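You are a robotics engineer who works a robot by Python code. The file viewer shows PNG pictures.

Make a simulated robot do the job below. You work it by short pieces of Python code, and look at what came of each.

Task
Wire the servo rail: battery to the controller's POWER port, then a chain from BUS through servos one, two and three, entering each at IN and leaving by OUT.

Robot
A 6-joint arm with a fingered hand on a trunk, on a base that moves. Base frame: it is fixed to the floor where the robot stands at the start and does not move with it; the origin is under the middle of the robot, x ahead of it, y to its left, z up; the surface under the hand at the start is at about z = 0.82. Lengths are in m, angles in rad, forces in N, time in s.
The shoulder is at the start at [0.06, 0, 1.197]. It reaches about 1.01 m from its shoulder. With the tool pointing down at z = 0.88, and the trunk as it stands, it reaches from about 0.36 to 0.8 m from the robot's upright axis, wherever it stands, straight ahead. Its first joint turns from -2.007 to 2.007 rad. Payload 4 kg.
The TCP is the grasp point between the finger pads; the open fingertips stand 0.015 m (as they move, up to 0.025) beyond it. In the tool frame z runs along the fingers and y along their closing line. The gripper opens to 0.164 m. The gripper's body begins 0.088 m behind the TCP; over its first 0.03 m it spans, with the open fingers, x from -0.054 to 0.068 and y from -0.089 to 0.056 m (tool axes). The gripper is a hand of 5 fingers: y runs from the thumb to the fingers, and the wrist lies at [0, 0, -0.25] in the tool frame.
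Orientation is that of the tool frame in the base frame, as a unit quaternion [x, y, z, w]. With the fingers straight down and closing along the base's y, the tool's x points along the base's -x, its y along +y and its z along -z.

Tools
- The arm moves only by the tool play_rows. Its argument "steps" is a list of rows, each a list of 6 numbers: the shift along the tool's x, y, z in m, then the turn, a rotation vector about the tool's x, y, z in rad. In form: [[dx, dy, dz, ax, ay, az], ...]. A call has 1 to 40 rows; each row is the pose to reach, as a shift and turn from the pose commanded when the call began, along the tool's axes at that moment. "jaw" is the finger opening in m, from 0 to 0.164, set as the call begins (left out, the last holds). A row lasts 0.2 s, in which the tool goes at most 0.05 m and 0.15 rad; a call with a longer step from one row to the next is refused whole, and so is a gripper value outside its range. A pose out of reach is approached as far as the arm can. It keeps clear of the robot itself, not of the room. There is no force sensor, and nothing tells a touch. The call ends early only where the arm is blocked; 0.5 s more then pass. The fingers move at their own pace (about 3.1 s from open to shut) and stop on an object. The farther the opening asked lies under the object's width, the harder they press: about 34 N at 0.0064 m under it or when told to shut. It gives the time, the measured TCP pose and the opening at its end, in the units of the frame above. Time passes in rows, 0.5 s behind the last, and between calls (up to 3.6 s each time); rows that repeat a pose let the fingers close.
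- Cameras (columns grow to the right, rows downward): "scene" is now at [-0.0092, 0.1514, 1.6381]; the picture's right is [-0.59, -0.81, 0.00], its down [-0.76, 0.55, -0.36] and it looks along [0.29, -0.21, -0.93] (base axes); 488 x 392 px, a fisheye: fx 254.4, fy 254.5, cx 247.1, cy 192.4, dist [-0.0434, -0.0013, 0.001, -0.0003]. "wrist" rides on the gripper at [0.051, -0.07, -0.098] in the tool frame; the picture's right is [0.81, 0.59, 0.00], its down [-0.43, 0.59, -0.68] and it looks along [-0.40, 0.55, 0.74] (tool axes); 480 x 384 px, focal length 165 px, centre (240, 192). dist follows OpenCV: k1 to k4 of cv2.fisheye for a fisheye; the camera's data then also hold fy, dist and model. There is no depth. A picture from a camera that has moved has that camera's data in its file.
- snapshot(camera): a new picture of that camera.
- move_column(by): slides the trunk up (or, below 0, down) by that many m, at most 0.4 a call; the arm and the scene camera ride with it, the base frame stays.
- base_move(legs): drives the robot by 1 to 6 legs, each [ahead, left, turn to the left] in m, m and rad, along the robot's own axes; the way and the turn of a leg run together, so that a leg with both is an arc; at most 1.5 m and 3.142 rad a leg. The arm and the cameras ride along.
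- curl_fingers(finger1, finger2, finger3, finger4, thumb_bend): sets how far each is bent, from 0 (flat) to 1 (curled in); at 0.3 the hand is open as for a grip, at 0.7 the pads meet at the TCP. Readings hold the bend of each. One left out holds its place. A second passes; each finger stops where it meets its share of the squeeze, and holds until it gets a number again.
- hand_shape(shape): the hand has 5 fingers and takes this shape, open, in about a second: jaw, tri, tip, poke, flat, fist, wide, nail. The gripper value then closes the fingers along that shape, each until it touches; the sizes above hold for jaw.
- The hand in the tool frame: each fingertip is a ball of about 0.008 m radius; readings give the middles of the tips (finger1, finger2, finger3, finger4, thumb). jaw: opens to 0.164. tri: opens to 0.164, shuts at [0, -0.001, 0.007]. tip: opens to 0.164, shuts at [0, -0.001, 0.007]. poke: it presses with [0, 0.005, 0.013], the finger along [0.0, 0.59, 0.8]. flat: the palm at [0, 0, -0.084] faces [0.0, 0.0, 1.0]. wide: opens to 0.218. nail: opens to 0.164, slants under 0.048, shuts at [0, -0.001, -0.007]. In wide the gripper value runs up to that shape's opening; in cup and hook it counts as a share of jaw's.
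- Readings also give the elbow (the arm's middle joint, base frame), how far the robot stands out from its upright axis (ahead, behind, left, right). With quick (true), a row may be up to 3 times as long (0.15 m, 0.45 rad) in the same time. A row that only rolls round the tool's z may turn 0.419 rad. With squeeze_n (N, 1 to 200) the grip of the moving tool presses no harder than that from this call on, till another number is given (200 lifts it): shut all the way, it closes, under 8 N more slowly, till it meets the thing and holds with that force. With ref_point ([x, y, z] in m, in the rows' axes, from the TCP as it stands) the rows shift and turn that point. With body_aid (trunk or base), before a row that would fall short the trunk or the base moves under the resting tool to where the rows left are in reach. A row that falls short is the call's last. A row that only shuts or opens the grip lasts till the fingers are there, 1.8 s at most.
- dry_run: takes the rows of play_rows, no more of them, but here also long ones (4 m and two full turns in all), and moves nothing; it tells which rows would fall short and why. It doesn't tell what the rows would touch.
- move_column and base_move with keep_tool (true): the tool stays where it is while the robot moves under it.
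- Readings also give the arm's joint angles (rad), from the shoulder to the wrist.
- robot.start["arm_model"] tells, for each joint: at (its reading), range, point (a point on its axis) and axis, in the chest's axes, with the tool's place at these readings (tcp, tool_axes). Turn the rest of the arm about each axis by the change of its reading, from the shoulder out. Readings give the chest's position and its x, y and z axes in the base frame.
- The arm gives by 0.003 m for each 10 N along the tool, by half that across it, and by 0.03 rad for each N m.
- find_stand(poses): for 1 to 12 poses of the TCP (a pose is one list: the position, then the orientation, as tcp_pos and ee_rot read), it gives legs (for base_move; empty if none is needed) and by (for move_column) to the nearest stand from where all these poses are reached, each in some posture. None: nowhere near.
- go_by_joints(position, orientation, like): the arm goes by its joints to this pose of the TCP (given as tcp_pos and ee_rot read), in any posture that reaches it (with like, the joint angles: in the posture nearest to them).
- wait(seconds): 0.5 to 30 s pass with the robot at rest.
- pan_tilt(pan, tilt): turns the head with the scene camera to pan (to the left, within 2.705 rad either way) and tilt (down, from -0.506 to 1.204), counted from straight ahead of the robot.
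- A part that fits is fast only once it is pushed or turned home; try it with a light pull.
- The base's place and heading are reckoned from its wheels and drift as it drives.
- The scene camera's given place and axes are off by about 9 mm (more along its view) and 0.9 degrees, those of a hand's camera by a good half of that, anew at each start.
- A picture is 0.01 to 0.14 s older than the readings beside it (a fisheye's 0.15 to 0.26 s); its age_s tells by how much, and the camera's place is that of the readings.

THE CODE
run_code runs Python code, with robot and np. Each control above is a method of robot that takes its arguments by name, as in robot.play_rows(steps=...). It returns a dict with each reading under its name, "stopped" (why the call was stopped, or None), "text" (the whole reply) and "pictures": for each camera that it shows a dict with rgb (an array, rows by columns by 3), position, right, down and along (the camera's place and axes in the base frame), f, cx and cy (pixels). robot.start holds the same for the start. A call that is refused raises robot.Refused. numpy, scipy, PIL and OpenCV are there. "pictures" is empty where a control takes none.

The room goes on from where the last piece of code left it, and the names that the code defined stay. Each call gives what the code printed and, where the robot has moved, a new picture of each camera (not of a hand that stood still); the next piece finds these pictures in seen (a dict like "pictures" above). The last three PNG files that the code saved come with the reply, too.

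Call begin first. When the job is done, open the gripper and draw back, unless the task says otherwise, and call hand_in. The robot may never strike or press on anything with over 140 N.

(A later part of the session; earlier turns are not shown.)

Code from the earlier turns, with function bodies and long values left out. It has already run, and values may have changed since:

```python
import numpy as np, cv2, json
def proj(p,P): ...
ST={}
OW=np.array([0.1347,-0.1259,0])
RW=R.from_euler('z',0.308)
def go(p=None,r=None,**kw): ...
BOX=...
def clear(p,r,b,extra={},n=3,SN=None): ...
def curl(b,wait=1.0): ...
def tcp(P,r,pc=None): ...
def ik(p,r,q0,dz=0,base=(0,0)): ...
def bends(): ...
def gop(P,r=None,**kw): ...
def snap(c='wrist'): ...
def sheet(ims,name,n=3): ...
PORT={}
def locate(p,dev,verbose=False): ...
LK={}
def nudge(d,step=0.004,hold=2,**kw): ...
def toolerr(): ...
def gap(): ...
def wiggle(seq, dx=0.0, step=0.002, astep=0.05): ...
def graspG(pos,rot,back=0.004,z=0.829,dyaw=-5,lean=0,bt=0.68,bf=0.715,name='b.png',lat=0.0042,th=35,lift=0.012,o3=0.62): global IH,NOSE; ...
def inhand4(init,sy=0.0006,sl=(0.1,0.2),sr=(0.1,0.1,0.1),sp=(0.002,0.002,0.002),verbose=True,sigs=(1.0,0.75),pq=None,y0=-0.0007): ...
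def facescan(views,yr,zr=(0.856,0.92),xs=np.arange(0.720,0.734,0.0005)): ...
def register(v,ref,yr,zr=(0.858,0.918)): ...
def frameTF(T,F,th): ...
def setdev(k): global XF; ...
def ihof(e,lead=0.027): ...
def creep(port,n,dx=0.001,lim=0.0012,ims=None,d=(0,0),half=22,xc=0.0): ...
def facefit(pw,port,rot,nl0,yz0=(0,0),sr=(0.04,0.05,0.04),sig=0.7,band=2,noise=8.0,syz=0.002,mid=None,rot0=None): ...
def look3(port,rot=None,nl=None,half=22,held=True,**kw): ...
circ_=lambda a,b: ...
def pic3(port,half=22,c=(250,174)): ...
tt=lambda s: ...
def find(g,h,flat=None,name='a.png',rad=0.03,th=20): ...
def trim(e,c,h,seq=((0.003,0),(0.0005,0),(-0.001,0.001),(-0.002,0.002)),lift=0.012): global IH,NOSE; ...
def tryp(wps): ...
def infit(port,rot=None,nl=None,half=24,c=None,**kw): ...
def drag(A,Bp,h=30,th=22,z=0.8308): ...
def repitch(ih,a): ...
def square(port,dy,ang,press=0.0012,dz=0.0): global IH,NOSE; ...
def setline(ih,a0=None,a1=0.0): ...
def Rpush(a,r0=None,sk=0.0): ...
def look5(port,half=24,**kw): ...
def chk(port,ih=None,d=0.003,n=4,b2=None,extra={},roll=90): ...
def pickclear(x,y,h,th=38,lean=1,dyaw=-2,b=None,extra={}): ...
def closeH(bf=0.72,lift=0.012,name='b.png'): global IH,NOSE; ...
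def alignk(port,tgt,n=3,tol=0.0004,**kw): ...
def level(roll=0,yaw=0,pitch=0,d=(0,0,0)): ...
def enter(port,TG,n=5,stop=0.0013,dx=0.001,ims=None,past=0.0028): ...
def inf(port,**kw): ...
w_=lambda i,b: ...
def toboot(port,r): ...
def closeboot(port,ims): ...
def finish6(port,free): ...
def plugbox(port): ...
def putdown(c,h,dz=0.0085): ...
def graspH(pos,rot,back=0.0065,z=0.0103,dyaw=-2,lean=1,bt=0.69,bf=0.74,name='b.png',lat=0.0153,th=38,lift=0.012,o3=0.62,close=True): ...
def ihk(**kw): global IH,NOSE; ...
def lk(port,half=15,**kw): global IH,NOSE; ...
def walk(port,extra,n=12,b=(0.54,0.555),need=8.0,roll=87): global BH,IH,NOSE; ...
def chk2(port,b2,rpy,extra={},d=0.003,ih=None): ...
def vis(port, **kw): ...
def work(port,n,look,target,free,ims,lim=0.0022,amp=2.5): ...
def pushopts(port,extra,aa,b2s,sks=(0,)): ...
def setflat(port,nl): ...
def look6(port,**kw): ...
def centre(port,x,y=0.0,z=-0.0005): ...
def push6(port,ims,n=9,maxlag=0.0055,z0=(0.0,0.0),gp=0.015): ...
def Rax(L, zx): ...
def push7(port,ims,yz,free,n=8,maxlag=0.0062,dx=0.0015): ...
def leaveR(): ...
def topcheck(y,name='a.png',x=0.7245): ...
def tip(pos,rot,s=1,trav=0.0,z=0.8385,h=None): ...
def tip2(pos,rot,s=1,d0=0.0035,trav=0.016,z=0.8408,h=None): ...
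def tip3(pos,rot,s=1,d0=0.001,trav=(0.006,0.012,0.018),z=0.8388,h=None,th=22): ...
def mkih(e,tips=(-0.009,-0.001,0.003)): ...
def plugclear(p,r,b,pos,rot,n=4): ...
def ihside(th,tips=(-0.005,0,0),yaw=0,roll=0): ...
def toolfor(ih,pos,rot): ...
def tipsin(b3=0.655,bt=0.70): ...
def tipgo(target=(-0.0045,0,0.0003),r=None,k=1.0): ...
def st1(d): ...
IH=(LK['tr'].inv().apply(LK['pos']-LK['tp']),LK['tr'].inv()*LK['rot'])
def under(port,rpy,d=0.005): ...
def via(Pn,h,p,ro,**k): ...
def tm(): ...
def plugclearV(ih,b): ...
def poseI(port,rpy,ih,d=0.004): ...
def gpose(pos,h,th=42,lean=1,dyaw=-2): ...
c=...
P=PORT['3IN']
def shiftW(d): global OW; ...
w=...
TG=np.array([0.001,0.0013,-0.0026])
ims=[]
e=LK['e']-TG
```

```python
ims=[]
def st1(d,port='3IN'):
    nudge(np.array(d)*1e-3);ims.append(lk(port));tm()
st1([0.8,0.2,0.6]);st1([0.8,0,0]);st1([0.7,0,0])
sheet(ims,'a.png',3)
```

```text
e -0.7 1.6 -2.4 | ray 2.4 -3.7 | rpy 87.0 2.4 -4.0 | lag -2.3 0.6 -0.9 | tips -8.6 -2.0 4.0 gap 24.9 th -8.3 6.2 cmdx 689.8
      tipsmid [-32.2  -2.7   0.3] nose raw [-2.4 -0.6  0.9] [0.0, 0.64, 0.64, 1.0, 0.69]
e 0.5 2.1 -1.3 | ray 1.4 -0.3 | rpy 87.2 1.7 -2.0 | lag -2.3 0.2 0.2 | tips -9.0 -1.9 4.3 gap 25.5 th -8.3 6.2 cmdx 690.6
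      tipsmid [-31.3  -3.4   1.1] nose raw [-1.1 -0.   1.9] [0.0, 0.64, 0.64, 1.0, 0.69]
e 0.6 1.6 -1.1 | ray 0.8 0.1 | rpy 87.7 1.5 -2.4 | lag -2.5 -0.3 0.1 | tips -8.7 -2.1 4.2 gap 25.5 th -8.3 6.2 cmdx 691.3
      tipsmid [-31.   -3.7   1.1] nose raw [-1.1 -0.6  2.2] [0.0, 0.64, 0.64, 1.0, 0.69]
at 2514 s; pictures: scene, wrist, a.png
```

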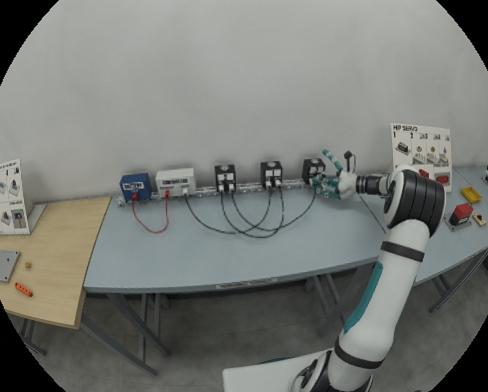

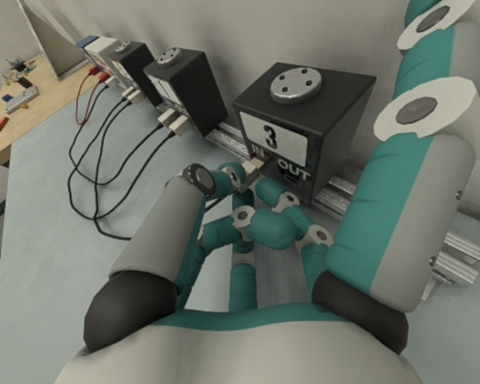

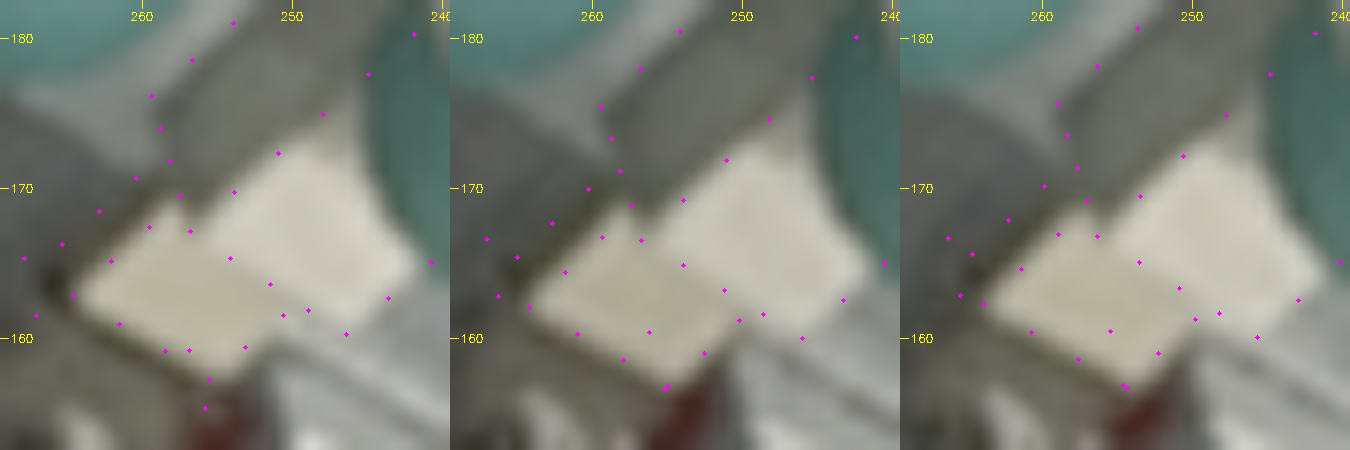

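```python
LK['rot']=LK['tr']*IH[1];LK['nl']=0.009;LK['c']=(255,168)
ims=[vis('3IN')];free=toolerr()[0];print(free)
nudge([0,-0.0003,0])
work('3IN',3,vis,0.005,free+0.0012,ims,lim=0.002)
sheet(ims,'a.png',4)
```

```text
visible 9.52 yz 0.8 0.2 | rpy 0.1 3.1 -3.1 rms 10.9 | lag -2.5 -0.3 0.1 | tool 688.8 -305.7 876.9 | tips -9.4 -0.8 6.1 th -8.3 6.2 25.5
-0.001554376502111876
visible 9.34 yz 0.2 0.3 | rpy 0.5 4.8 -2.3 rms 10.4 | lag -2.7 -0.0 0.1 | tool 689.4 -305.5 876.9 | tips -9.3 -2.2 5.2 th -8.3 6.2 26.3
visible 8.86 yz -0.1 0.2 | rpy 2.0 5.0 -2.7 rms 9.7 | lag -2.3 -0.6 -0.2 | tool 690.5 -306.0 876.6 | tips -8.4 -1.4 5.5 th -8.3 6.2 24.8
visible 8.55 yz -0.2 0.3 | rpy 3.4 5.3 -1.6 rms 10.1 | lag -1.9 -0.8 -0.7 | tool 691.1 -306.1 876.1 | tips -7.9 -2.3 5.1 th -8.3 6.2 25.5
at 2520 s; pictures: scene, wrist, a.png
```

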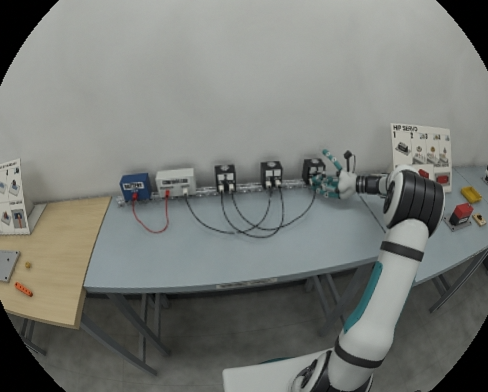

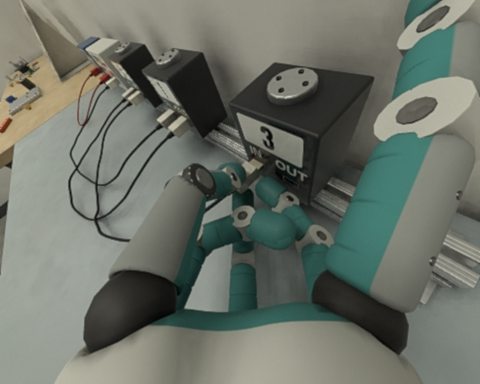

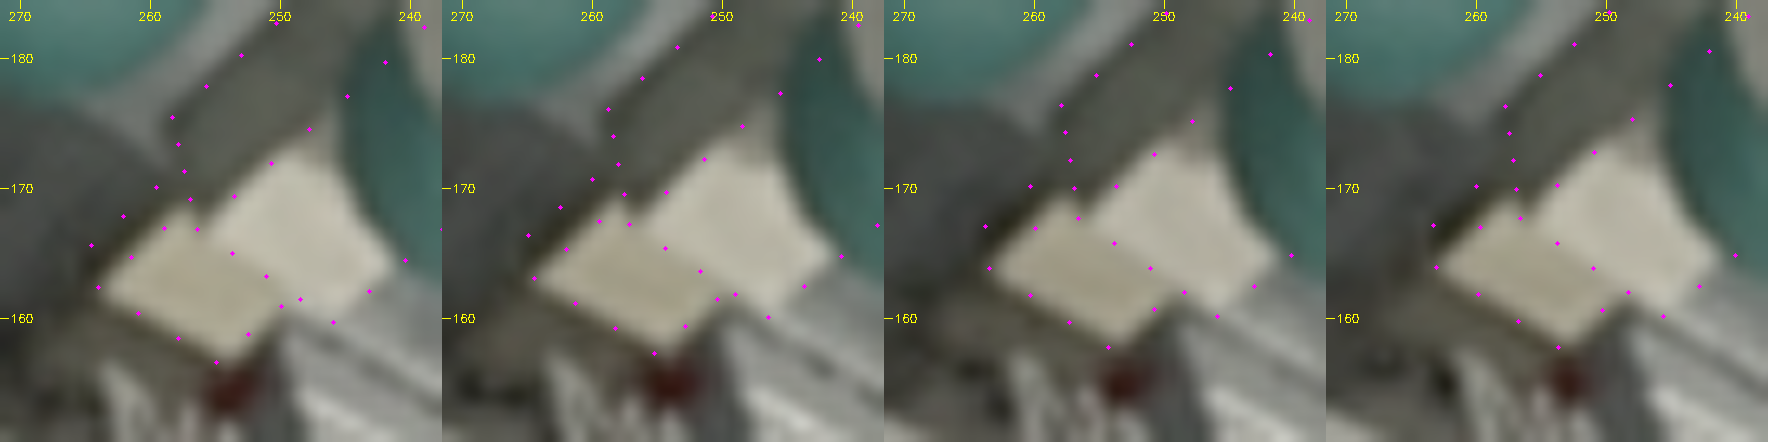

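```python
ims=[]
nudge([0,0,-0.0005])
work('3IN',5,vis,0.0052,-0.0004,ims,lim=0.0026)
print(clear(LK['tp'],LK['tr'],bends(),n=3),ST['r']['bend'],ST['r']['fingertips'][1])
sheet(ims[-4:],'a.png',4)
```

```text
visible 7.89 yz -0.1 0.3 | rpy 1.4 3.7 -0.7 rms 10.1 | lag -2.2 -1.3 -0.2 | tool 691.8 -306.4 876.1 | tips -8.5 -1.1 4.6 th -8.3 6.2 24.4
visible 8.19 yz -0.3 0.2 | rpy 2.7 5.9 -3.3 rms 11.5 | lag -2.6 -0.6 -0.9 | tool 692.4 -305.5 875.4 | tips -7.3 -2.6 4.8 th -8.3 6.2 24.4
visible 7.71 yz -0.4 0.1 | rpy 1.3 6.0 -4.1 rms 10.7 | lag -2.4 -0.3 -0.8 | tool 692.8 -305.2 875.5 | tips -7.3 -2.5 4.7 th -8.3 6.2 24.4
visible 7.27 yz -0.3 0.0 | rpy 1.7 4.9 -4.0 rms 10.0 | lag -2.6 -0.7 -0.8 | tool 693.0 -305.6 875.5 | tips -7.6 -2.0 5.0 th -8.3 6.2 24.4
visible 6.92 yz -0.3 0.1 | rpy 0.7 3.4 -4.6 rms 10.5 | lag -2.9 -0.3 -0.3 | tool 693.7 -304.9 876.0 | tips -7.4 -0.9 4.6 th -8.3 6.2 24.4
[(np.float64(4.6), 's3', 'f2.2'), (np.float64(10.2), 'table', 'f3.0'), (np.float64(19.5), 'rail', 'f2.1')] [0.0, 0.64, 0.63, 1.0, 0.69] [0.012, 0.0168, 0.0073]
at 2529 s; pictures: scene, wrist, a.png
```

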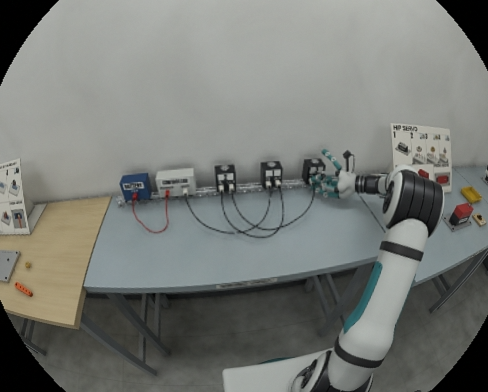

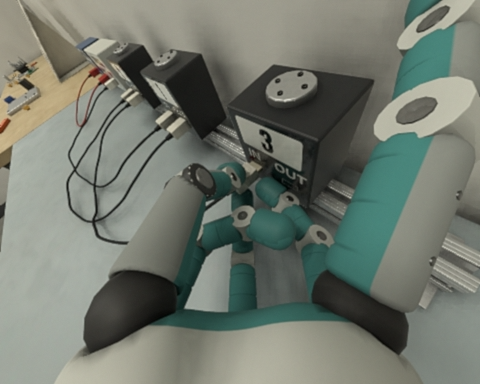

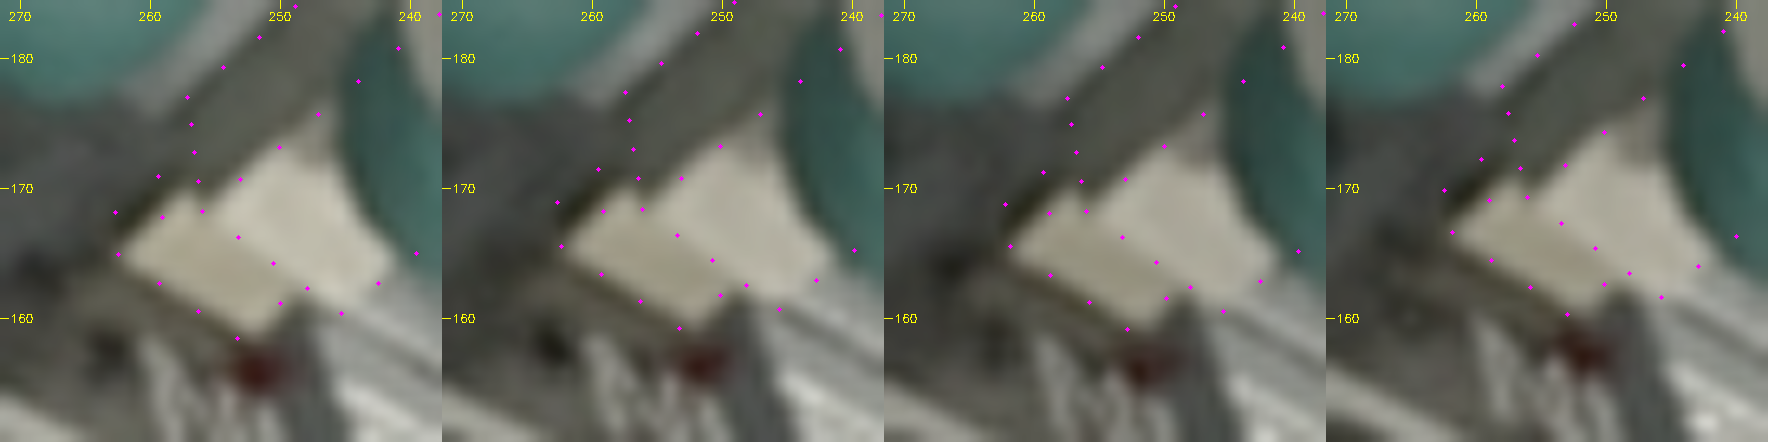

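```python
ims=[]
nudge([0,-0.0008,0])
for k in range(6):
    work('3IN',1,vis,0.005,-0.0004,ims,lim=0.0033,amp=3)
    c=clear(LK['tp'],LK['tr'],bends(),n=1)[0]
    if LK['nl']<0.005 or c[0]<0.3 or ST['r']['fingertips'][1]!=[0.012,0.0168,0.0073]: break
print(c,ST['r']['bend'],ST['r']['fingertips'][1])
sheet(ims[-4:],'a.png',4)
```

```text
visible 6.45 yz -0.3 0.1 | rpy 0.9 4.9 -3.5 rms 10.3 | lag -2.2 -0.6 -0.1 | tool 695.4 -305.8 876.2 | tips -6.6 -1.2 4.8 th -8.3 6.2 24.5
Traceback (most recent call last):
  File "code461", line 4, in <module>
    work('3IN',1,vis,0.005,-0.0004,ims,lim=0.0033,amp=3)
    ~~~~^^^^^^^^^^^^^^^^^^^^^^^^^^^^^^^^^^^^^^^^^^^^^^^^
  File "code348", line 5, in work
    wiggle([(0,0,amp,0,0.7),(0,0,-amp,0,-0.7),(0,0,amp*0.6,0,0),(0.4*dx*1000*LK.get('ly',0),0,0,0,0)],dx=dx);ims.append(look(port))
    ~~~~~~^^^^^^^^^^^^^^^^^^^^^^^^^^^^^^^^^^^^^^^^^^^^^^^^^^^^^^^^^^^^^^^^^^^^^^^^^^^^^^^^^^^^^^^^^^^^^^^^^^
  File "code168", line 13, in wiggle
    path(w,step=step,astep=astep,hold=2,quiet=True,margin=0,check=False)
    ~~~~^^^^^^^^^^^^^^^^^^^^^^^^^^^^^^^^^^^^^^^^^^^^^^^^^^^^^^^^^^^^^^^^
  File "code23", line 5, in path
    if c[0]<margin: raise RuntimeError('clearance %s'%(c,))
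                    ^^^^^^^^^^^^^^^^^^^^^^^^^^^^^^^^^^^^^^^
RuntimeError: clearance (np.float64(-0.4), 's3', 'f2.2')
at 2532 s; pictures: scene, wrist
```

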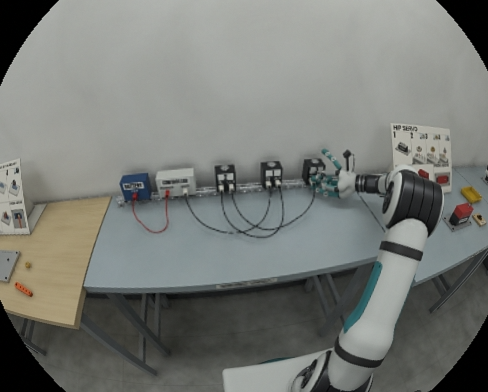

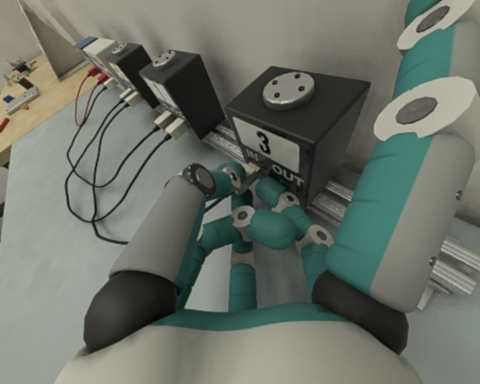

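```python
ims=[];B0=BOX['s3'];BOX['s3']=([0.7213+0.0032,-0.346,0.84],[0.777,-0.277,0.928])
try:
    for k in range(5):
        work('3IN',1,vis,0.005,-0.0004,ims,lim=0.0033,amp=3)
        c=clear(LK['tp'],LK['tr'],bends(),n=1,extra={'s3':B0})[0]
        if LK['nl']<0.0052 or c[0]<0.5 or ST['r']['fingertips'][1]!=[0.012,0.0168,0.0073]: break
finally: BOX['s3']=B0
print(c,ST['r']['bend'],ST['r']['fingertips'][1])
sheet(ims[-4:],'a.png',4)
```

```text
visible 6.02 yz -0.5 -0.1 | rpy -1.5 4.0 -4.9 rms 10.8 | lag -2.5 -0.2 0.1 | tool 696.1 -305.3 876.4 | tips -6.3 -0.6 4.5 th -8.3 6.2 24.5
visible 5.78 yz -0.4 -0.1 | rpy -2.5 2.1 -3.3 rms 9.8 | lag -2.5 -0.3 -0.1 | tool 697.0 -305.2 876.2 | tips -5.7 0.0 3.8 th -8.3 6.2 24.5
visible 5.33 yz -0.4 0.0 | rpy -1.9 1.7 -2.6 rms 9.1 | lag -2.4 -0.3 -0.4 | tool 698.2 -304.9 875.9 | tips -4.5 -0.4 3.4 th -8.3 6.2 24.9
(np.float64(-0.0), 's3', 'f2.2') [0.0, 0.64, 0.64, 1.0, 0.69] [0.0114, 0.0177, 0.0072]
at 2538 s; pictures: scene, wrist, a.png
```

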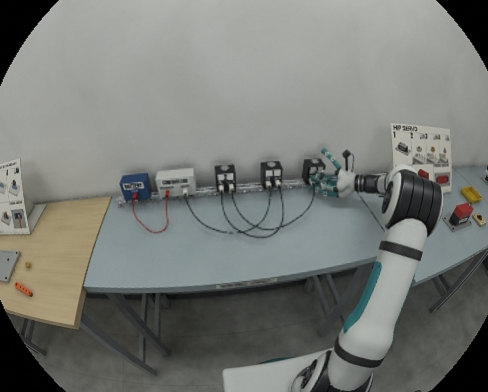

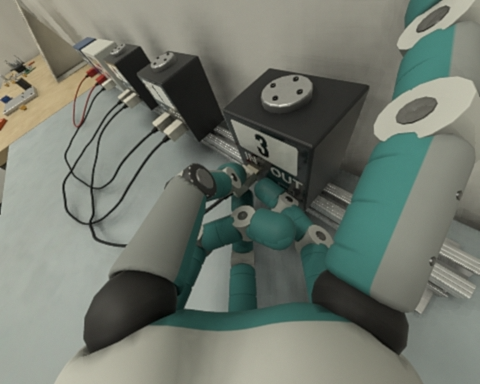

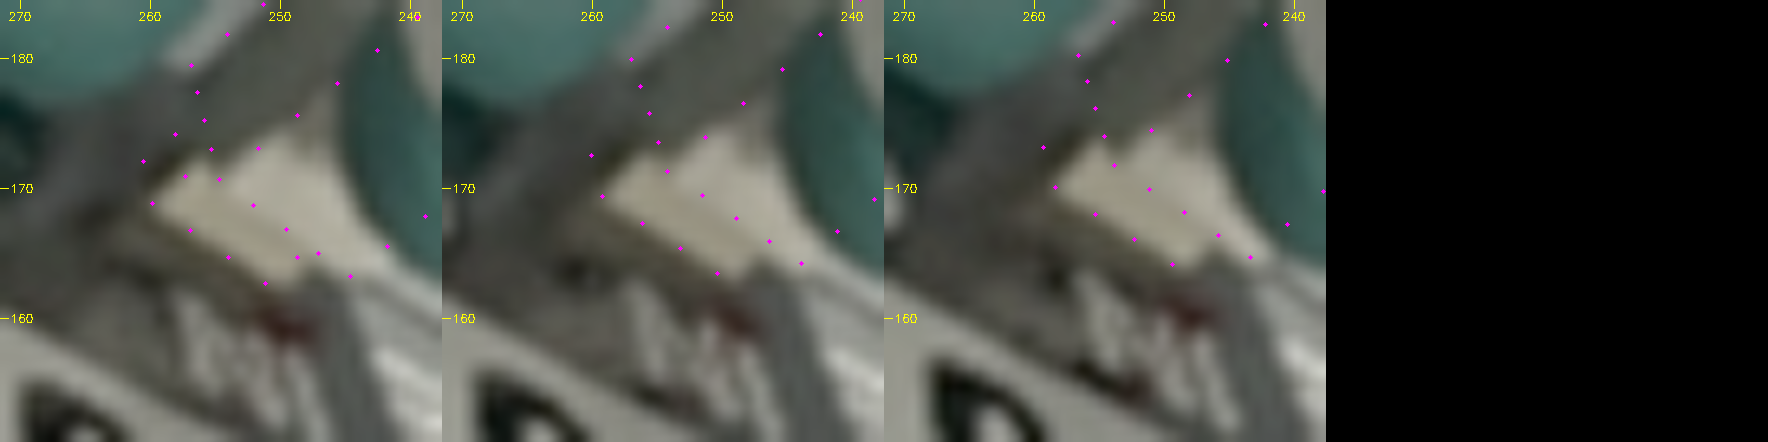

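```python
go(ST['cp']+[-0.0012,0,0],step=0.004,hold=1,quiet=True,check=False,margin=-4)
curl([None,None,0.59,None,0.66],0)
go(ST['cp']+[-0.005,-0.0005,0],step=0.004,hold=2,quiet=True,check=False,margin=-4)
setflat('3IN',0.0053);ims=[look6('3IN',c=(248,176),sr=(0.04,0.06,0.08))]
sheet(ims,'a.png',1)
r=Rax([0,0.62,0.78],0.77)
for x,b in ((-0.039,[0,0.645,0.6,1,0.66]),(-0.026,[0,0.645,0.68,1,0.70])):
    print([(float(c[0]),)+c[1:] for c in clear(tcp(P+[x,0,0],r),r,b,extra=plugbox('1OUT'),n=3)])
print(tryp([(tcp(P+[-0.035,0,0],r),r)]))
```

```text
visible 6.49 yz [ 0.05 -0.07] rpy [3.  7.5 1.7] rms 9.8 | tool vs cmd [-1.4  0.2 -0.1] tips [-35.5  -6.5 -21.6] [-26.2   1.2  19.5]
    PC in plug [-10.4  -1.2   1.5] 42.9
[(8.9, 'table', 'f3.0'), (16.5, 's3', 'f2.2'), (36.8, 'rail', 'f2.2')]
[(3.5, 's3', 'f2.2'), (18.8, 'table', 'f3.0'), (28.2, 'rail', 'f2.2')]
every row is in reach
at 2542 s; pictures: scene, wrist, a.png
```

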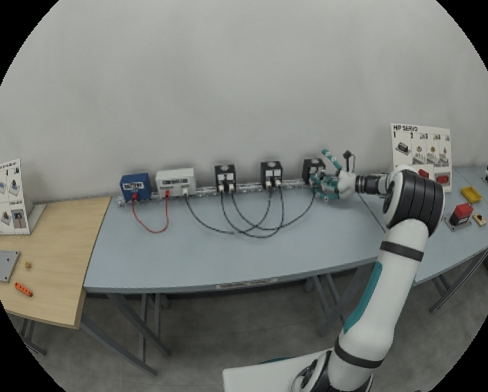

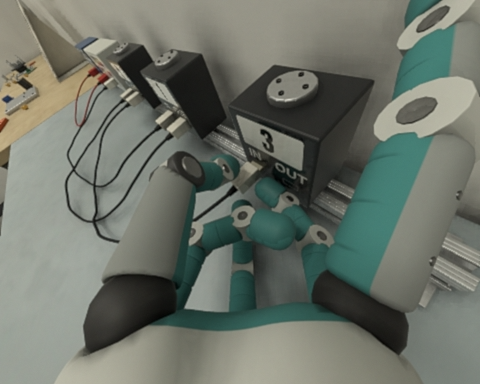

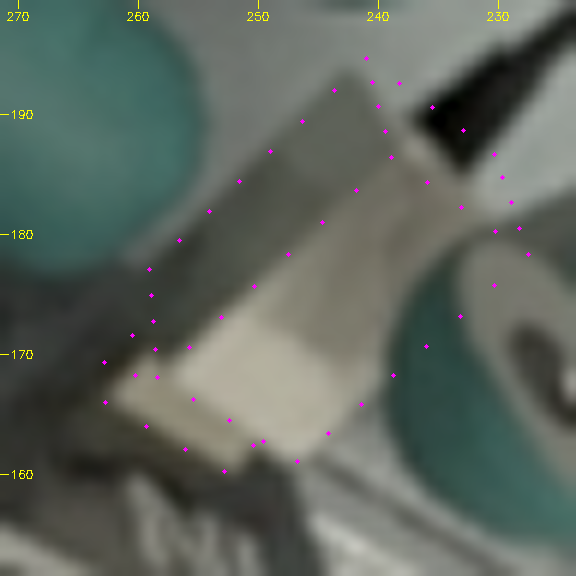

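```python
setflat('3IN',0.0055);r=Rax([0,0.62,0.78],0.79)
for b2 in (0.6,0.62,0.645):
    print(b2,[c for c in plugclear(tcp(P+[-0.034,0,0],r),r,[0,b2,0.68,1,0.7],LK['pos'],LK['rot'],8) if 'f2' in c[2]][:1],clear(tcp(P+[-0.029,0,0],r),r,[0,b2,0.68,1,0.7],n=1))
curl([None,0.625,None,None,None],0)
ims=[toboot('3IN',r)]
ims.append(look6('3IN',sr=(0.04,0.05,0.08)))
sheet(ims,'a.png',2)
```

```text
0.6 [(12.0, 'body', 'f2.2')] [(np.float64(3.1), 's3', 'f2.2')]
0.62 [(8.8, 'body', 'f2.2')] [(np.float64(4.9), 's3', 'f2.2')]
0.645 [(4.7, 'body', 'f2.2')] [(np.float64(7.1), 's3', 'f2.2')]
visible 4.98 yz [0.28 0.15] rpy [-0.7 -1.7 -3.7] rms 7.9 | tool vs cmd [-0.8  1.2 -0.5] tips [-42.2 -18.2 -25.7] [-41.2  10.3   8.9]
    PC in plug [-23.1  -2.5  -1.2] 44.8
visible 4.58 yz [0.31 0.16] rpy [-0.7 -2.6 -4. ] rms 7.6 | tool vs cmd [-0.8  1.2 -0.5] tips [-42.2 -18.2 -25.7] [-41.2  10.3   8.9]
    PC in plug [-23.5  -2.8  -0.5] 44.8
at 2546 s; pictures: scene, wrist, a.png
```

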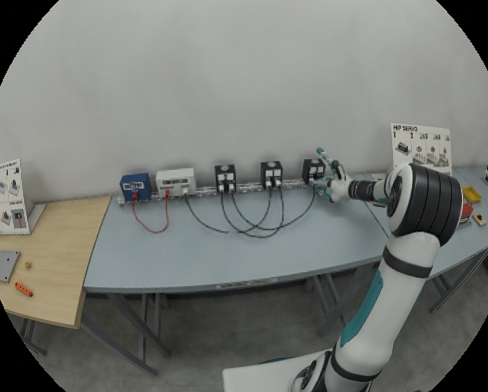

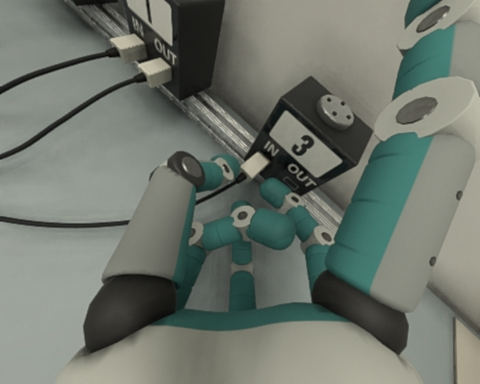

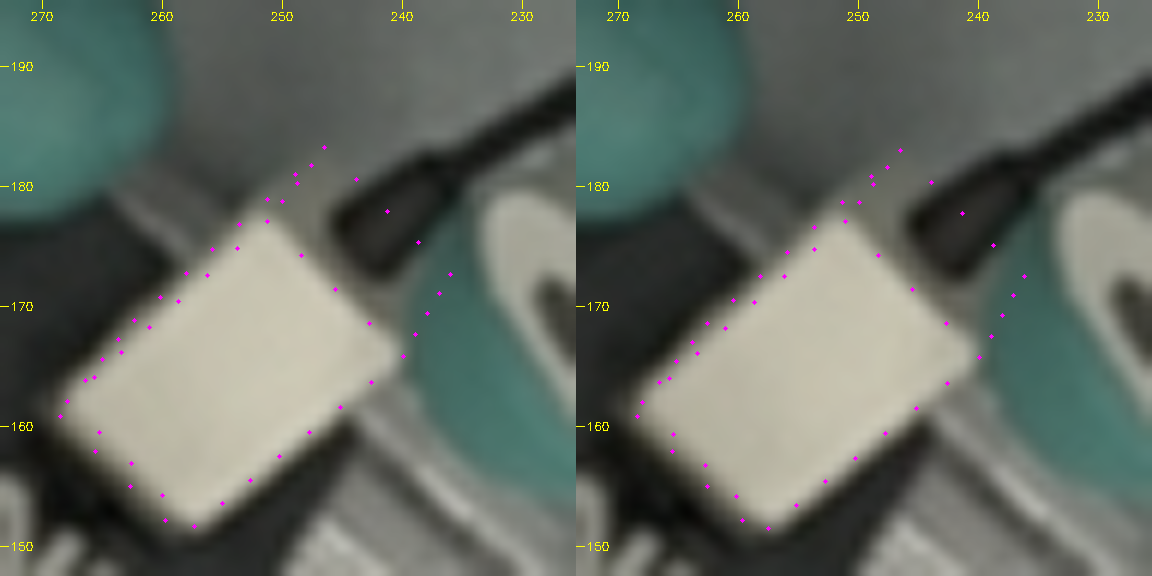

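```python
nudge(LK['rot'].apply(np.array([-0.022,0,-0.0003])-LK['pc'])*0.95)
curl([None,None,0.645,None,0.67],0.5)
ims=[look6('3IN',c=(250,175),sr=(0.04,0.05,0.08))]
w=LK['pw'];bc=LK['pos']+LK['rot'].apply([-0.019,0,0]);print('boot px',proj(w,bc));tipsin(0.68,0.70)
sheet(ims,'a.png',1)
```

```text
visible 4.87 yz [0.31 0.16] rpy [-0.2 -2.6 -4. ] rms 8.4 | tool vs cmd [-1.1  0.5 -0.8] tips [-39.5 -12.1 -17.8] [-39.8  10.2   7.8]
    PC in plug [-22.1  -0.9  -0.6] 33.9
boot px [238.1794 182.0159]
now [-22.6 -15.  -16.3] [-23.3   7.1   9.5] closed [-21.   -9.5  -9. ] [-21.5   3.6   6.5]
at 2548 s; pictures: scene, wrist, a.png
```

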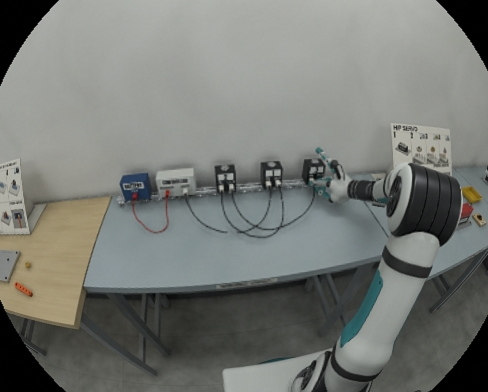

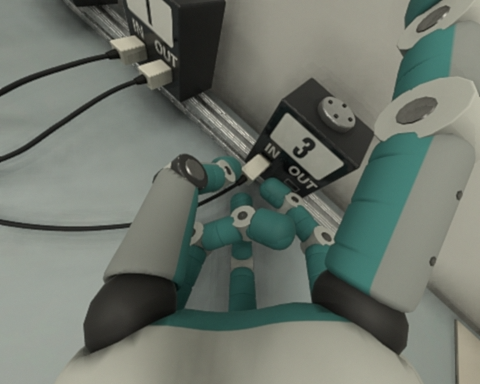

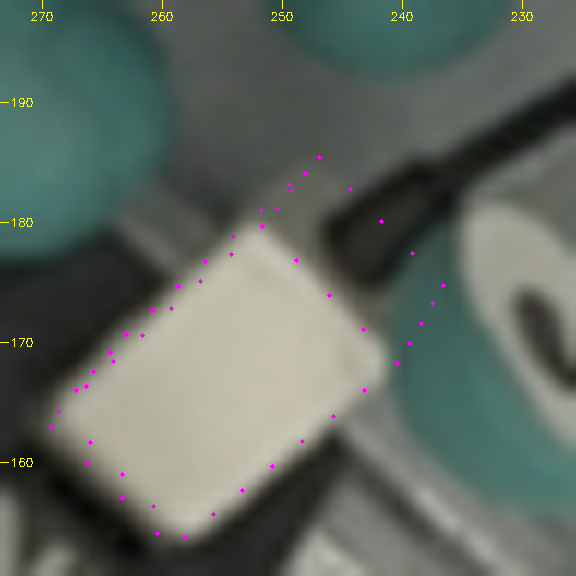

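```python
nudge([0.0008,0.0012,0.0007])
curl([None,None,0.70,None,0.70],0.5)
ims=[look6('3IN',c=(256,172))];free=toolerr()[0];print(free)
sheet(ims,'a.png',1)
```

```text
visible 5.16 yz [0.23 0.16] rpy [-0.5 -0.7 -4.3] rms 9.5 | tool vs cmd [-1.9  0.2 -1. ] tips [-36.2  -3.7  -7.7] [-38.7   6.2   5.1]
    PC in plug [-21.8  -0.1  -1.3] 16.4
-0.0014310536160673237
at 2551 s; pictures: scene, wrist, a.png
```

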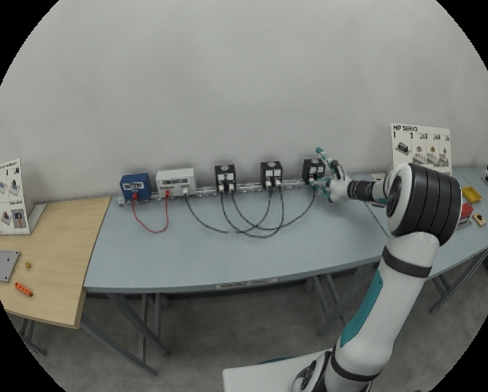

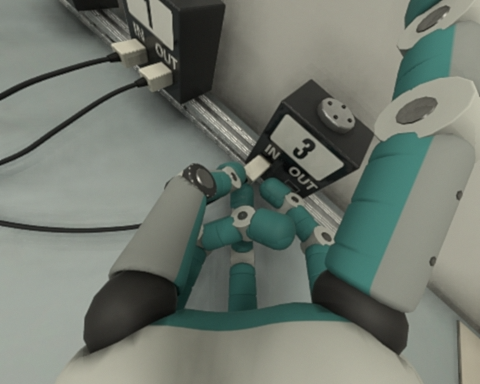

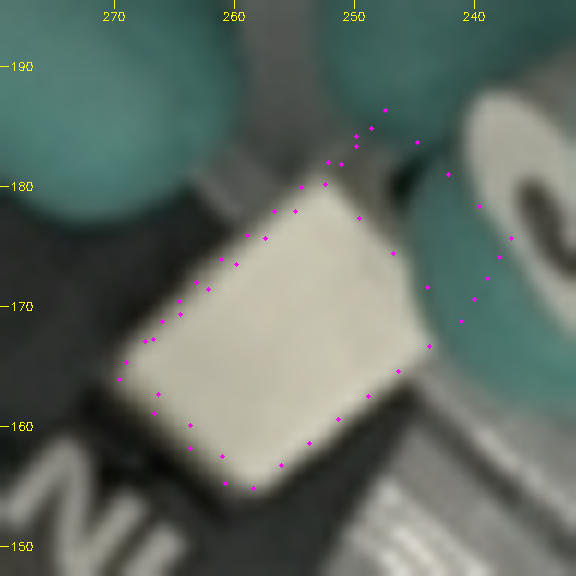

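```python
ims=[];BOX['s3']=([0.7213+0.005,-0.346,0.84],[0.777,-0.277,0.928])
try:
    nudge([0.001,-0.0013,0.0006]);ims.append(look6('3IN',c=(256,172)))
    push7('3IN',ims,(-0.0004,-0.0004),-0.0008,n=6,maxlag=0.006)
finally: BOX['s3']=B0
print(clear(LK['tp'],LK['tr'],bends(),n=2))
sheet(ims[-3:],'a.png',3)
```

```text
visible 4.94 yz [0.19 0.13] rpy [ 0.1 -0.6 -1.1] rms 9.2 | tool vs cmd [-2.7 -0.3 -1.2] tips [-36.   -5.5  -7.3] [-38.5   4.4   5.5]
    PC in plug [-21.7   0.3  -0.9] 16.4
visible 4.85 yz [0.23 0.16] rpy [-0.6 -0.1 -2.5] rms 11.7 | tool vs cmd [-2.6 -0.1 -0.4] tips [-37.1  -4.7  -6.7] [-36.4   6.4   7. ]
    PC in plug [-20.1  -0.3  -0.3] 17.6
visible 5.28 yz [0.23 0.12] rpy [-0.6 -1.1 -2.2] rms 9.3 | tool vs cmd [-4.5 -0.3 -1.1] tips [-36.1  -4.8  -7.2] [-36.4   4.3   5.6]
    PC in plug [-20.1  -0.8  -0.6] 15.7
visible 2.37 yz [0.28 0.08] rpy [-0.8 -2.  -2. ] rms 11.2 | tool vs cmd [-4.   0.  -0.8] tips [-34.3  -5.5  -7.8] [-34.5   3.4   6.2]
    PC in plug [-21.1  -0.5   0.5] 16.7
visible 1.17 yz [0.35 0.08] rpy [-1.4 -0.8 -3.1] rms 10.7 | tool vs cmd [-4.1 -0.  -1.1] tips [-32.9  -5.2  -7.9] [-33.1   3.7   6.1]
    PC in plug [-20.9  -0.9  -0.4] 16.7
visible 0.61 yz [0.31 0.09] rpy [-1.5 -2.4 -1.9] rms 10.7 | tool vs cmd [-5.4 -0.2 -0.8] tips [-32.6  -5.3  -7.4] [-32.9   3.7   6.7]
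    PC in plug [-21.2  -0.2   1.1] 16.7
visible 0.12 yz [0.33 0.09] rpy [-3.8 -0.3 -4.5] rms 9.6 | tool vs cmd [-5.1 -0.  -1.3] tips [-32.4  -3.7  -4.1] [-29.6   9.5   7.2]
    PC in plug [-19.9  -1.1  -0.7] 17.6
[(np.float64(8.0), 's3', 'f2.2'), (np.float64(20.4), 'table', 'f3.0')]
at 2556 s; pictures: scene, wrist, a.png
```

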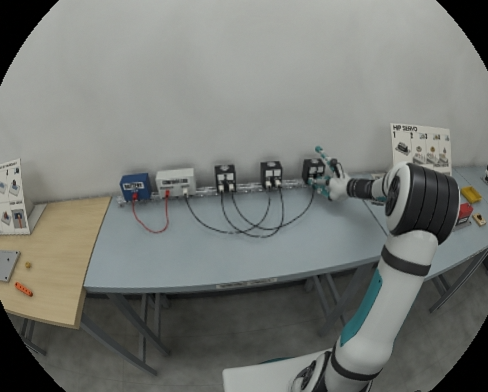

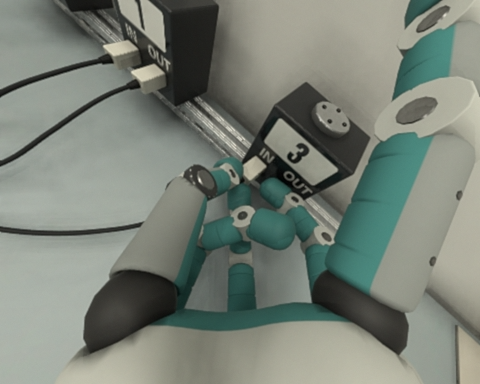

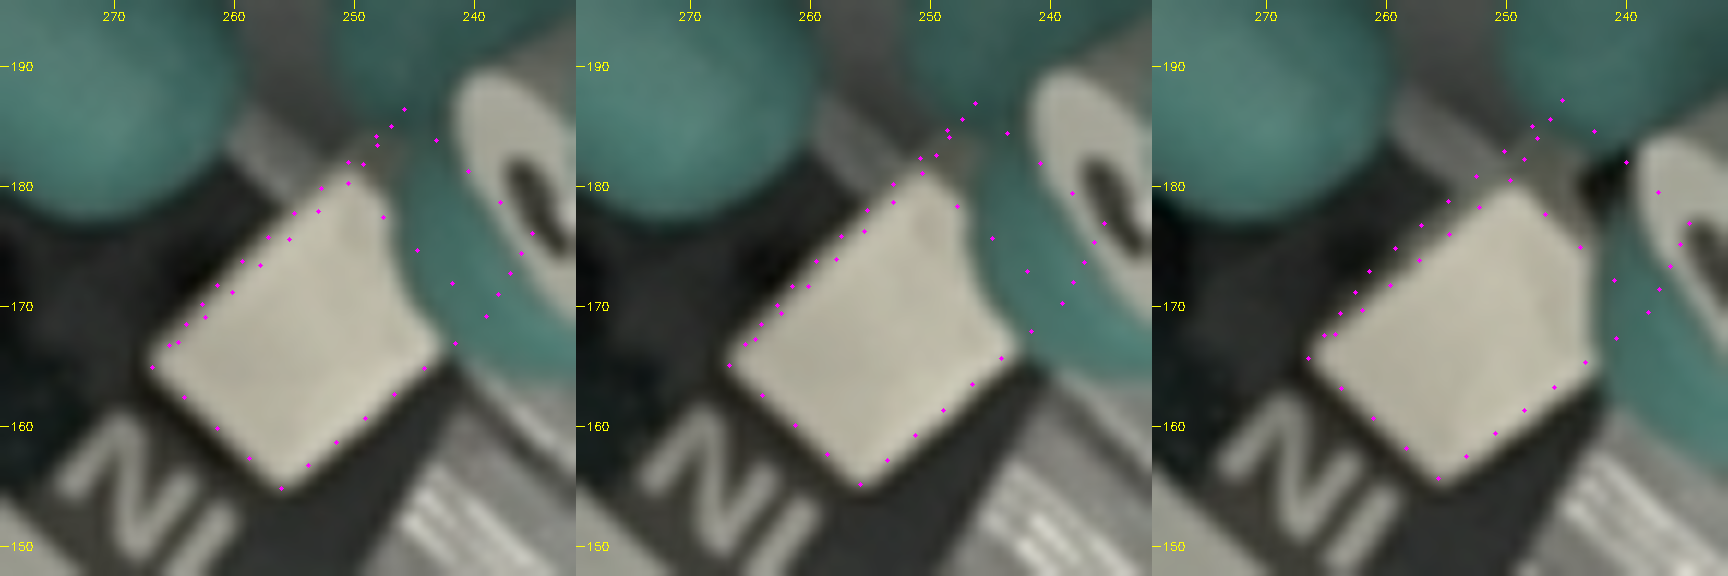

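```python
ims=[];BOX['s3']=([0.7213+0.005,-0.346,0.84],[0.777,-0.277,0.928])
try:
    nudge([0.0004,-0.0018,-0.0006]);ims.append(look6('3IN',c=(256,172)))
    nudge([0.001,0,0]);ims.append(look6('3IN',c=(256,172)))
finally: BOX['s3']=B0
sheet(ims,'a.png',2)
```

```text
visible 0.54 yz [0.05 0.02] rpy [-2.7 -0.7 -1.7] rms 9.0 | tool vs cmd [-6.2  0.4  0.4] tips [-30.   -6.1  -7.9] [-33.3  -2.3   5.9]
    PC in plug [-20.1  -0.7   0.7] 14.7
visible 0.58 yz [0.05 0.03] rpy [-3.1 -0.5 -1.9] rms 9.0 | tool vs cmd [-7.7  0.6  0.7] tips [-29.9  -6.2  -8. ] [-33.9  -2.1   6.7]
    PC in plug [-20.6  -0.7   0.9] 15.8
at 2558 s; pictures: scene, wrist, a.png
```

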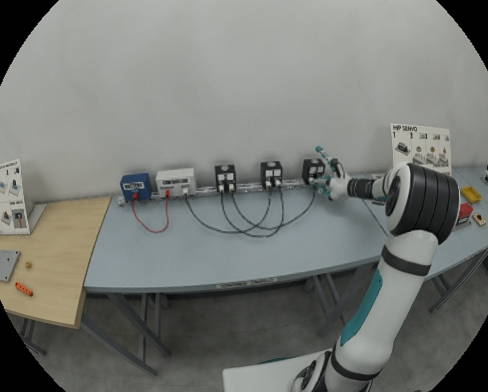

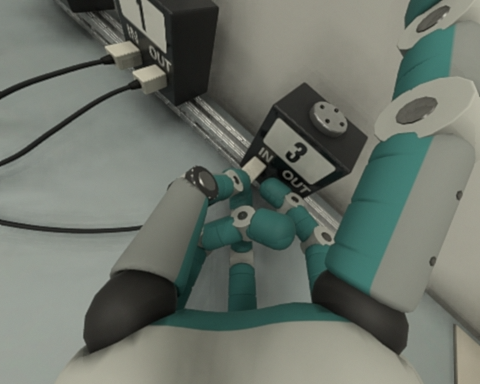

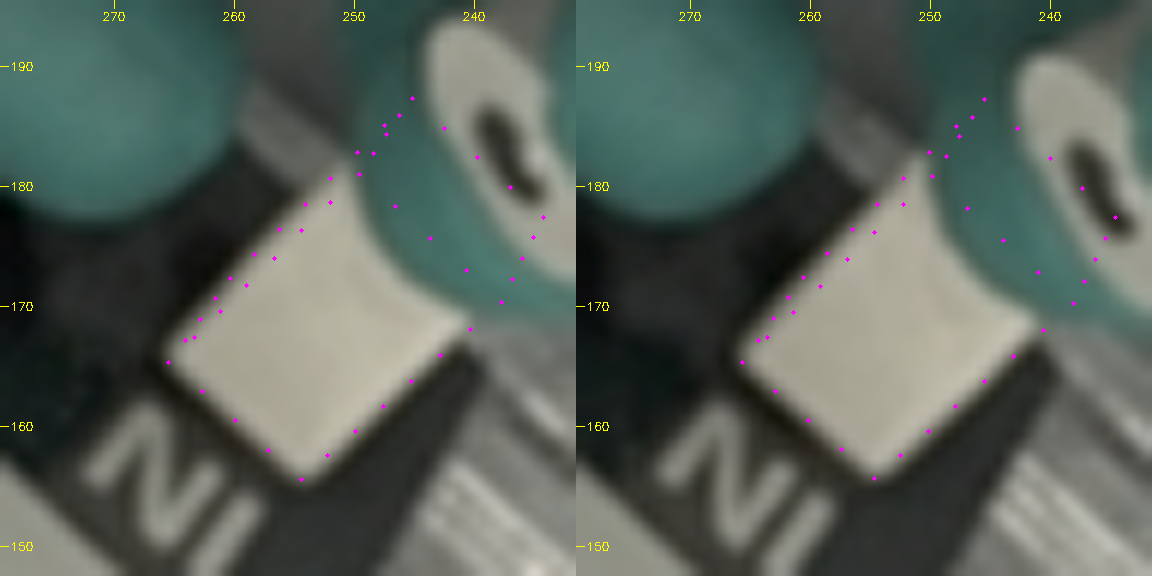

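```python
go(ST['cp']+[-0.0075,0,0],step=0.003,hold=2,quiet=True,check=False,margin=-6)
leaveR()
topcheck(-0.305,x=0.7215)
```

```text
mid cam [ 0.7196 -0.3241  1.0215]
at 2569 s; pictures: scene, wrist, a.png
```

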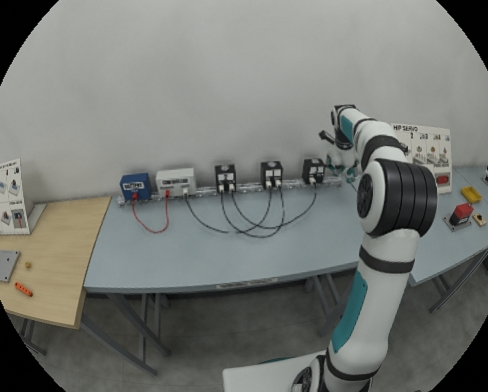

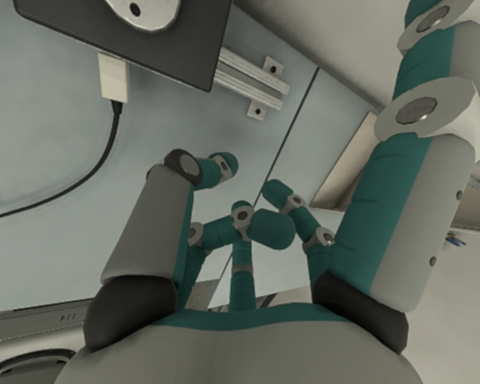

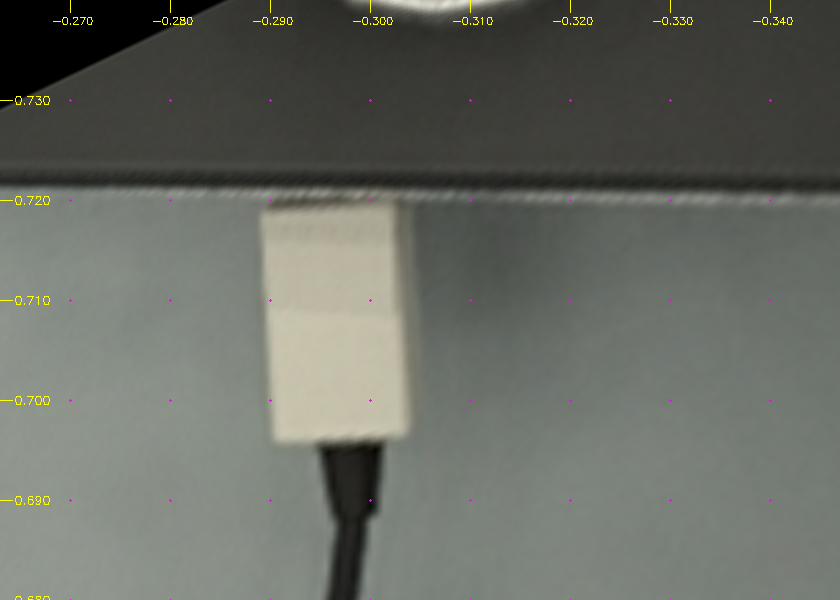

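```python
r=Rax([0,0.96,0.28],0.68);print(r.as_matrix().T.round(2))
for x,b in ((-0.036,[0,0.08,0.6,1,0.66]),(-0.025,[0,0.08,0.68,1,0.70])):
    print([(float(c[0]),)+c[1:] for c in clear(tcp(P+[x,0,0],r),r,b,extra=plugbox('1OUT'),n=3)])
gop([0.64,-0.32,0.95],quiet=True)
curl([None,0.08,0.6,None,0.655],0.5);curl([None,0.08,None,None,None],0.5)
gop(P+[-0.06,0,0.04],r,quiet=True)
gop(P+[-0.038,0,0.012],r,step=0.012,hold=2,quiet=True)
setflat('3IN',0.0005);ims=[look6('3IN',c=(255,168),sr=(0.04,0.05,0.08))]
nudge(LK['rot'].apply(np.array([-0.022,0,0])-LK['pc'])*0.97)
curl([None,None,0.645,None,0.67],0.5)
ims.append(look6('3IN',c=(250,175),sr=(0.04,0.05,0.08)));tipsin(0.68,0.70)
sheet(ims,'a.png',2)
```

```text
[[ 0.67  0.22  0.71]
 [ 0.29 -0.96  0.02]
 [ 0.68  0.19 -0.71]]
[(14.1, 's3', 'f2.2'), (33.1, 'table', 'f3.2'), (41.4, 'rail', 'f3.2')]
[(14.1, 's3', 'f2.2'), (32.2, 'wall', 'f2.2'), (32.5, 'rail', 'f3.2')]
visible 0.61 yz [-0.15  0.14] rpy [ 0.5 -1.2  3.7] rms 6.1 | tool vs cmd [-0.7  1.3 -0.2] tips [-39.9 -25.7   4.3] [-40.9  18.6  14.8]
    PC in plug [-25.9   4.1  12.4] 45.5
visible 0.56 yz [-0.21  0.22] rpy [-0.1 -1.2  2.7] rms 8.3 | tool vs cmd [-0.7  1.7 -0.7] tips [-35.6 -20.4  -5. ] [-35.8  11.8   2.6]
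    PC in plug [-22.1  -0.   -0.1] 33.1
now [-24.2 -18.5  -4.5] [-22.8  13.7   3.1] closed [-21.4 -11.9  -2.1] [-21.1   7.7   3. ]
at 2579 s; pictures: scene, wrist, a.png
```

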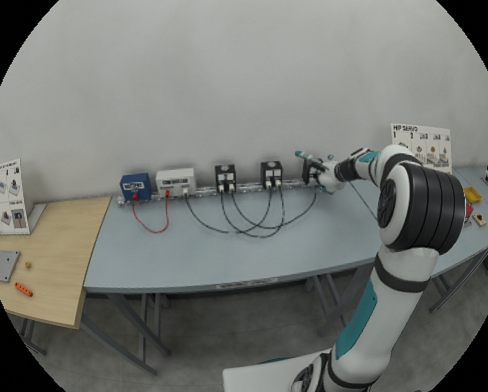

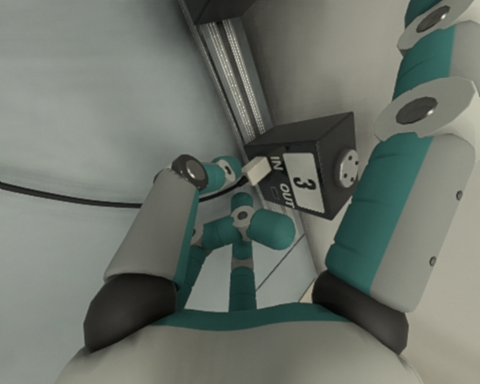

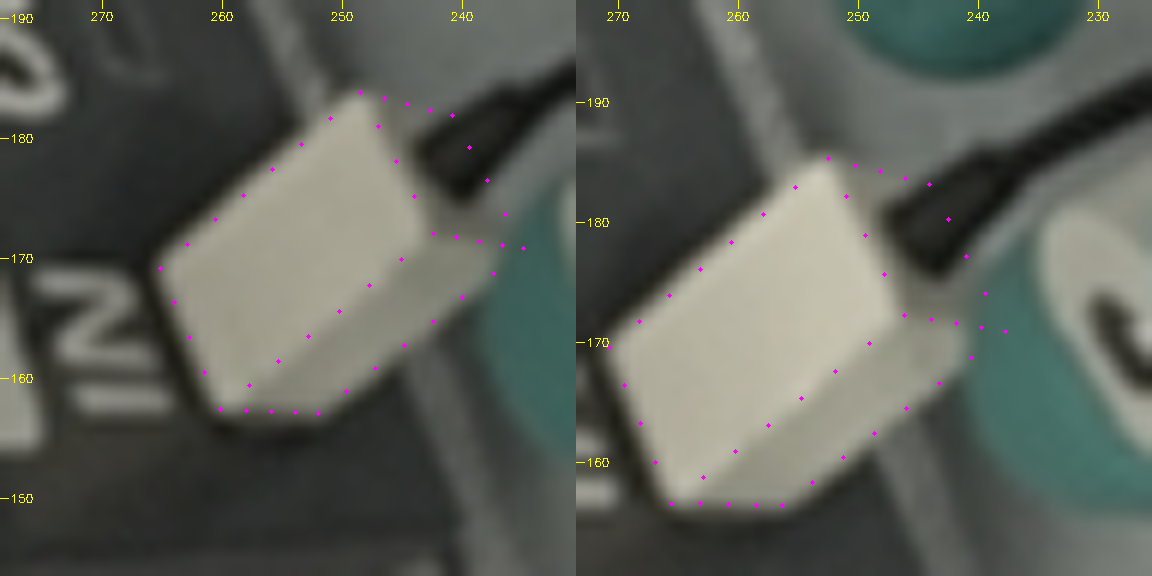

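```python
nudge([0.001,0.0006,0.0])
curl([None,None,0.70,None,0.70],0.5)
ims=[look6('3IN',c=(256,172))];free=toolerr()[0];print(free)
if 14<gap()<19.5:
    m=LK['T'].mean(0);nudge([0.0008,np.clip(-0.0003-m[1],-0.002,0.002),0]);ims.append(look6('3IN',c=(256,172)))
    push7('3IN',ims,(-0.0003,0.0003),-0.0005,n=4,maxlag=0.0055)
sheet(ims[-3:],'a.png',3)
```

```text
visible 0.60 yz [-0.19  0.19] rpy [1.2 0.7 3.1] rms 7.1 | tool vs cmd [-0.5  1.1 -0.8] tips [-30.7 -10.7  -1.6] [-33.3   5.4   3. ]
    PC in plug [-20.9   0.1  -1.4] 17.0
-0.001508670141217472
visible 0.33 yz [-0.13  0.13] rpy [1.6 1.4 1.6] rms 6.2 | tool vs cmd [-1.1  0.5  0. ] tips [-30.7  -9.5  -1.3] [-33.1   6.9   3.8]
    PC in plug [-21.    0.6  -0.9] 17.4
visible 0.30 yz [-0.08  0.11] rpy [1.5 0.2 0.5] rms 5.9 | tool vs cmd [-2.3  0.5 -0.4] tips [-30.3  -9.   -2.2] [-32.7   7.4   2.9]
    PC in plug [-20.6   0.5  -1.1] 17.4
visible 0.29 yz [-0.    0.08] rpy [ 0.6 -0.6 -2.6] rms 7.1 | tool vs cmd [-2.5  0.9 -0.4] tips [-30.2  -8.2  -1.9] [-30.6  10.2   1.7]
    PC in plug [-19.4  -0.7  -0.6] 18.8
visible 0.20 yz [0.02 0.06] rpy [ 1.3 -0.8 -0.8] rms 7.2 | tool vs cmd [-4.5  0.7  0.2] tips [-29.2  -8.5  -0.6] [-31.7   7.5   2.6]
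    PC in plug [-19.9  -0.6   0.3] 16.4
visible 0.22 yz [-0.01  0.06] rpy [ 0.  -0.7 -1.1] rms 6.5 | tool vs cmd [-4.7 -0.1  0.4] tips [-28.8  -9.2  -2.5] [-29.7   7.8   1.9]
    PC in plug [-18.6  -1.4   0.1] 17.6
at 2586 s; pictures: scene, wrist, a.png
```

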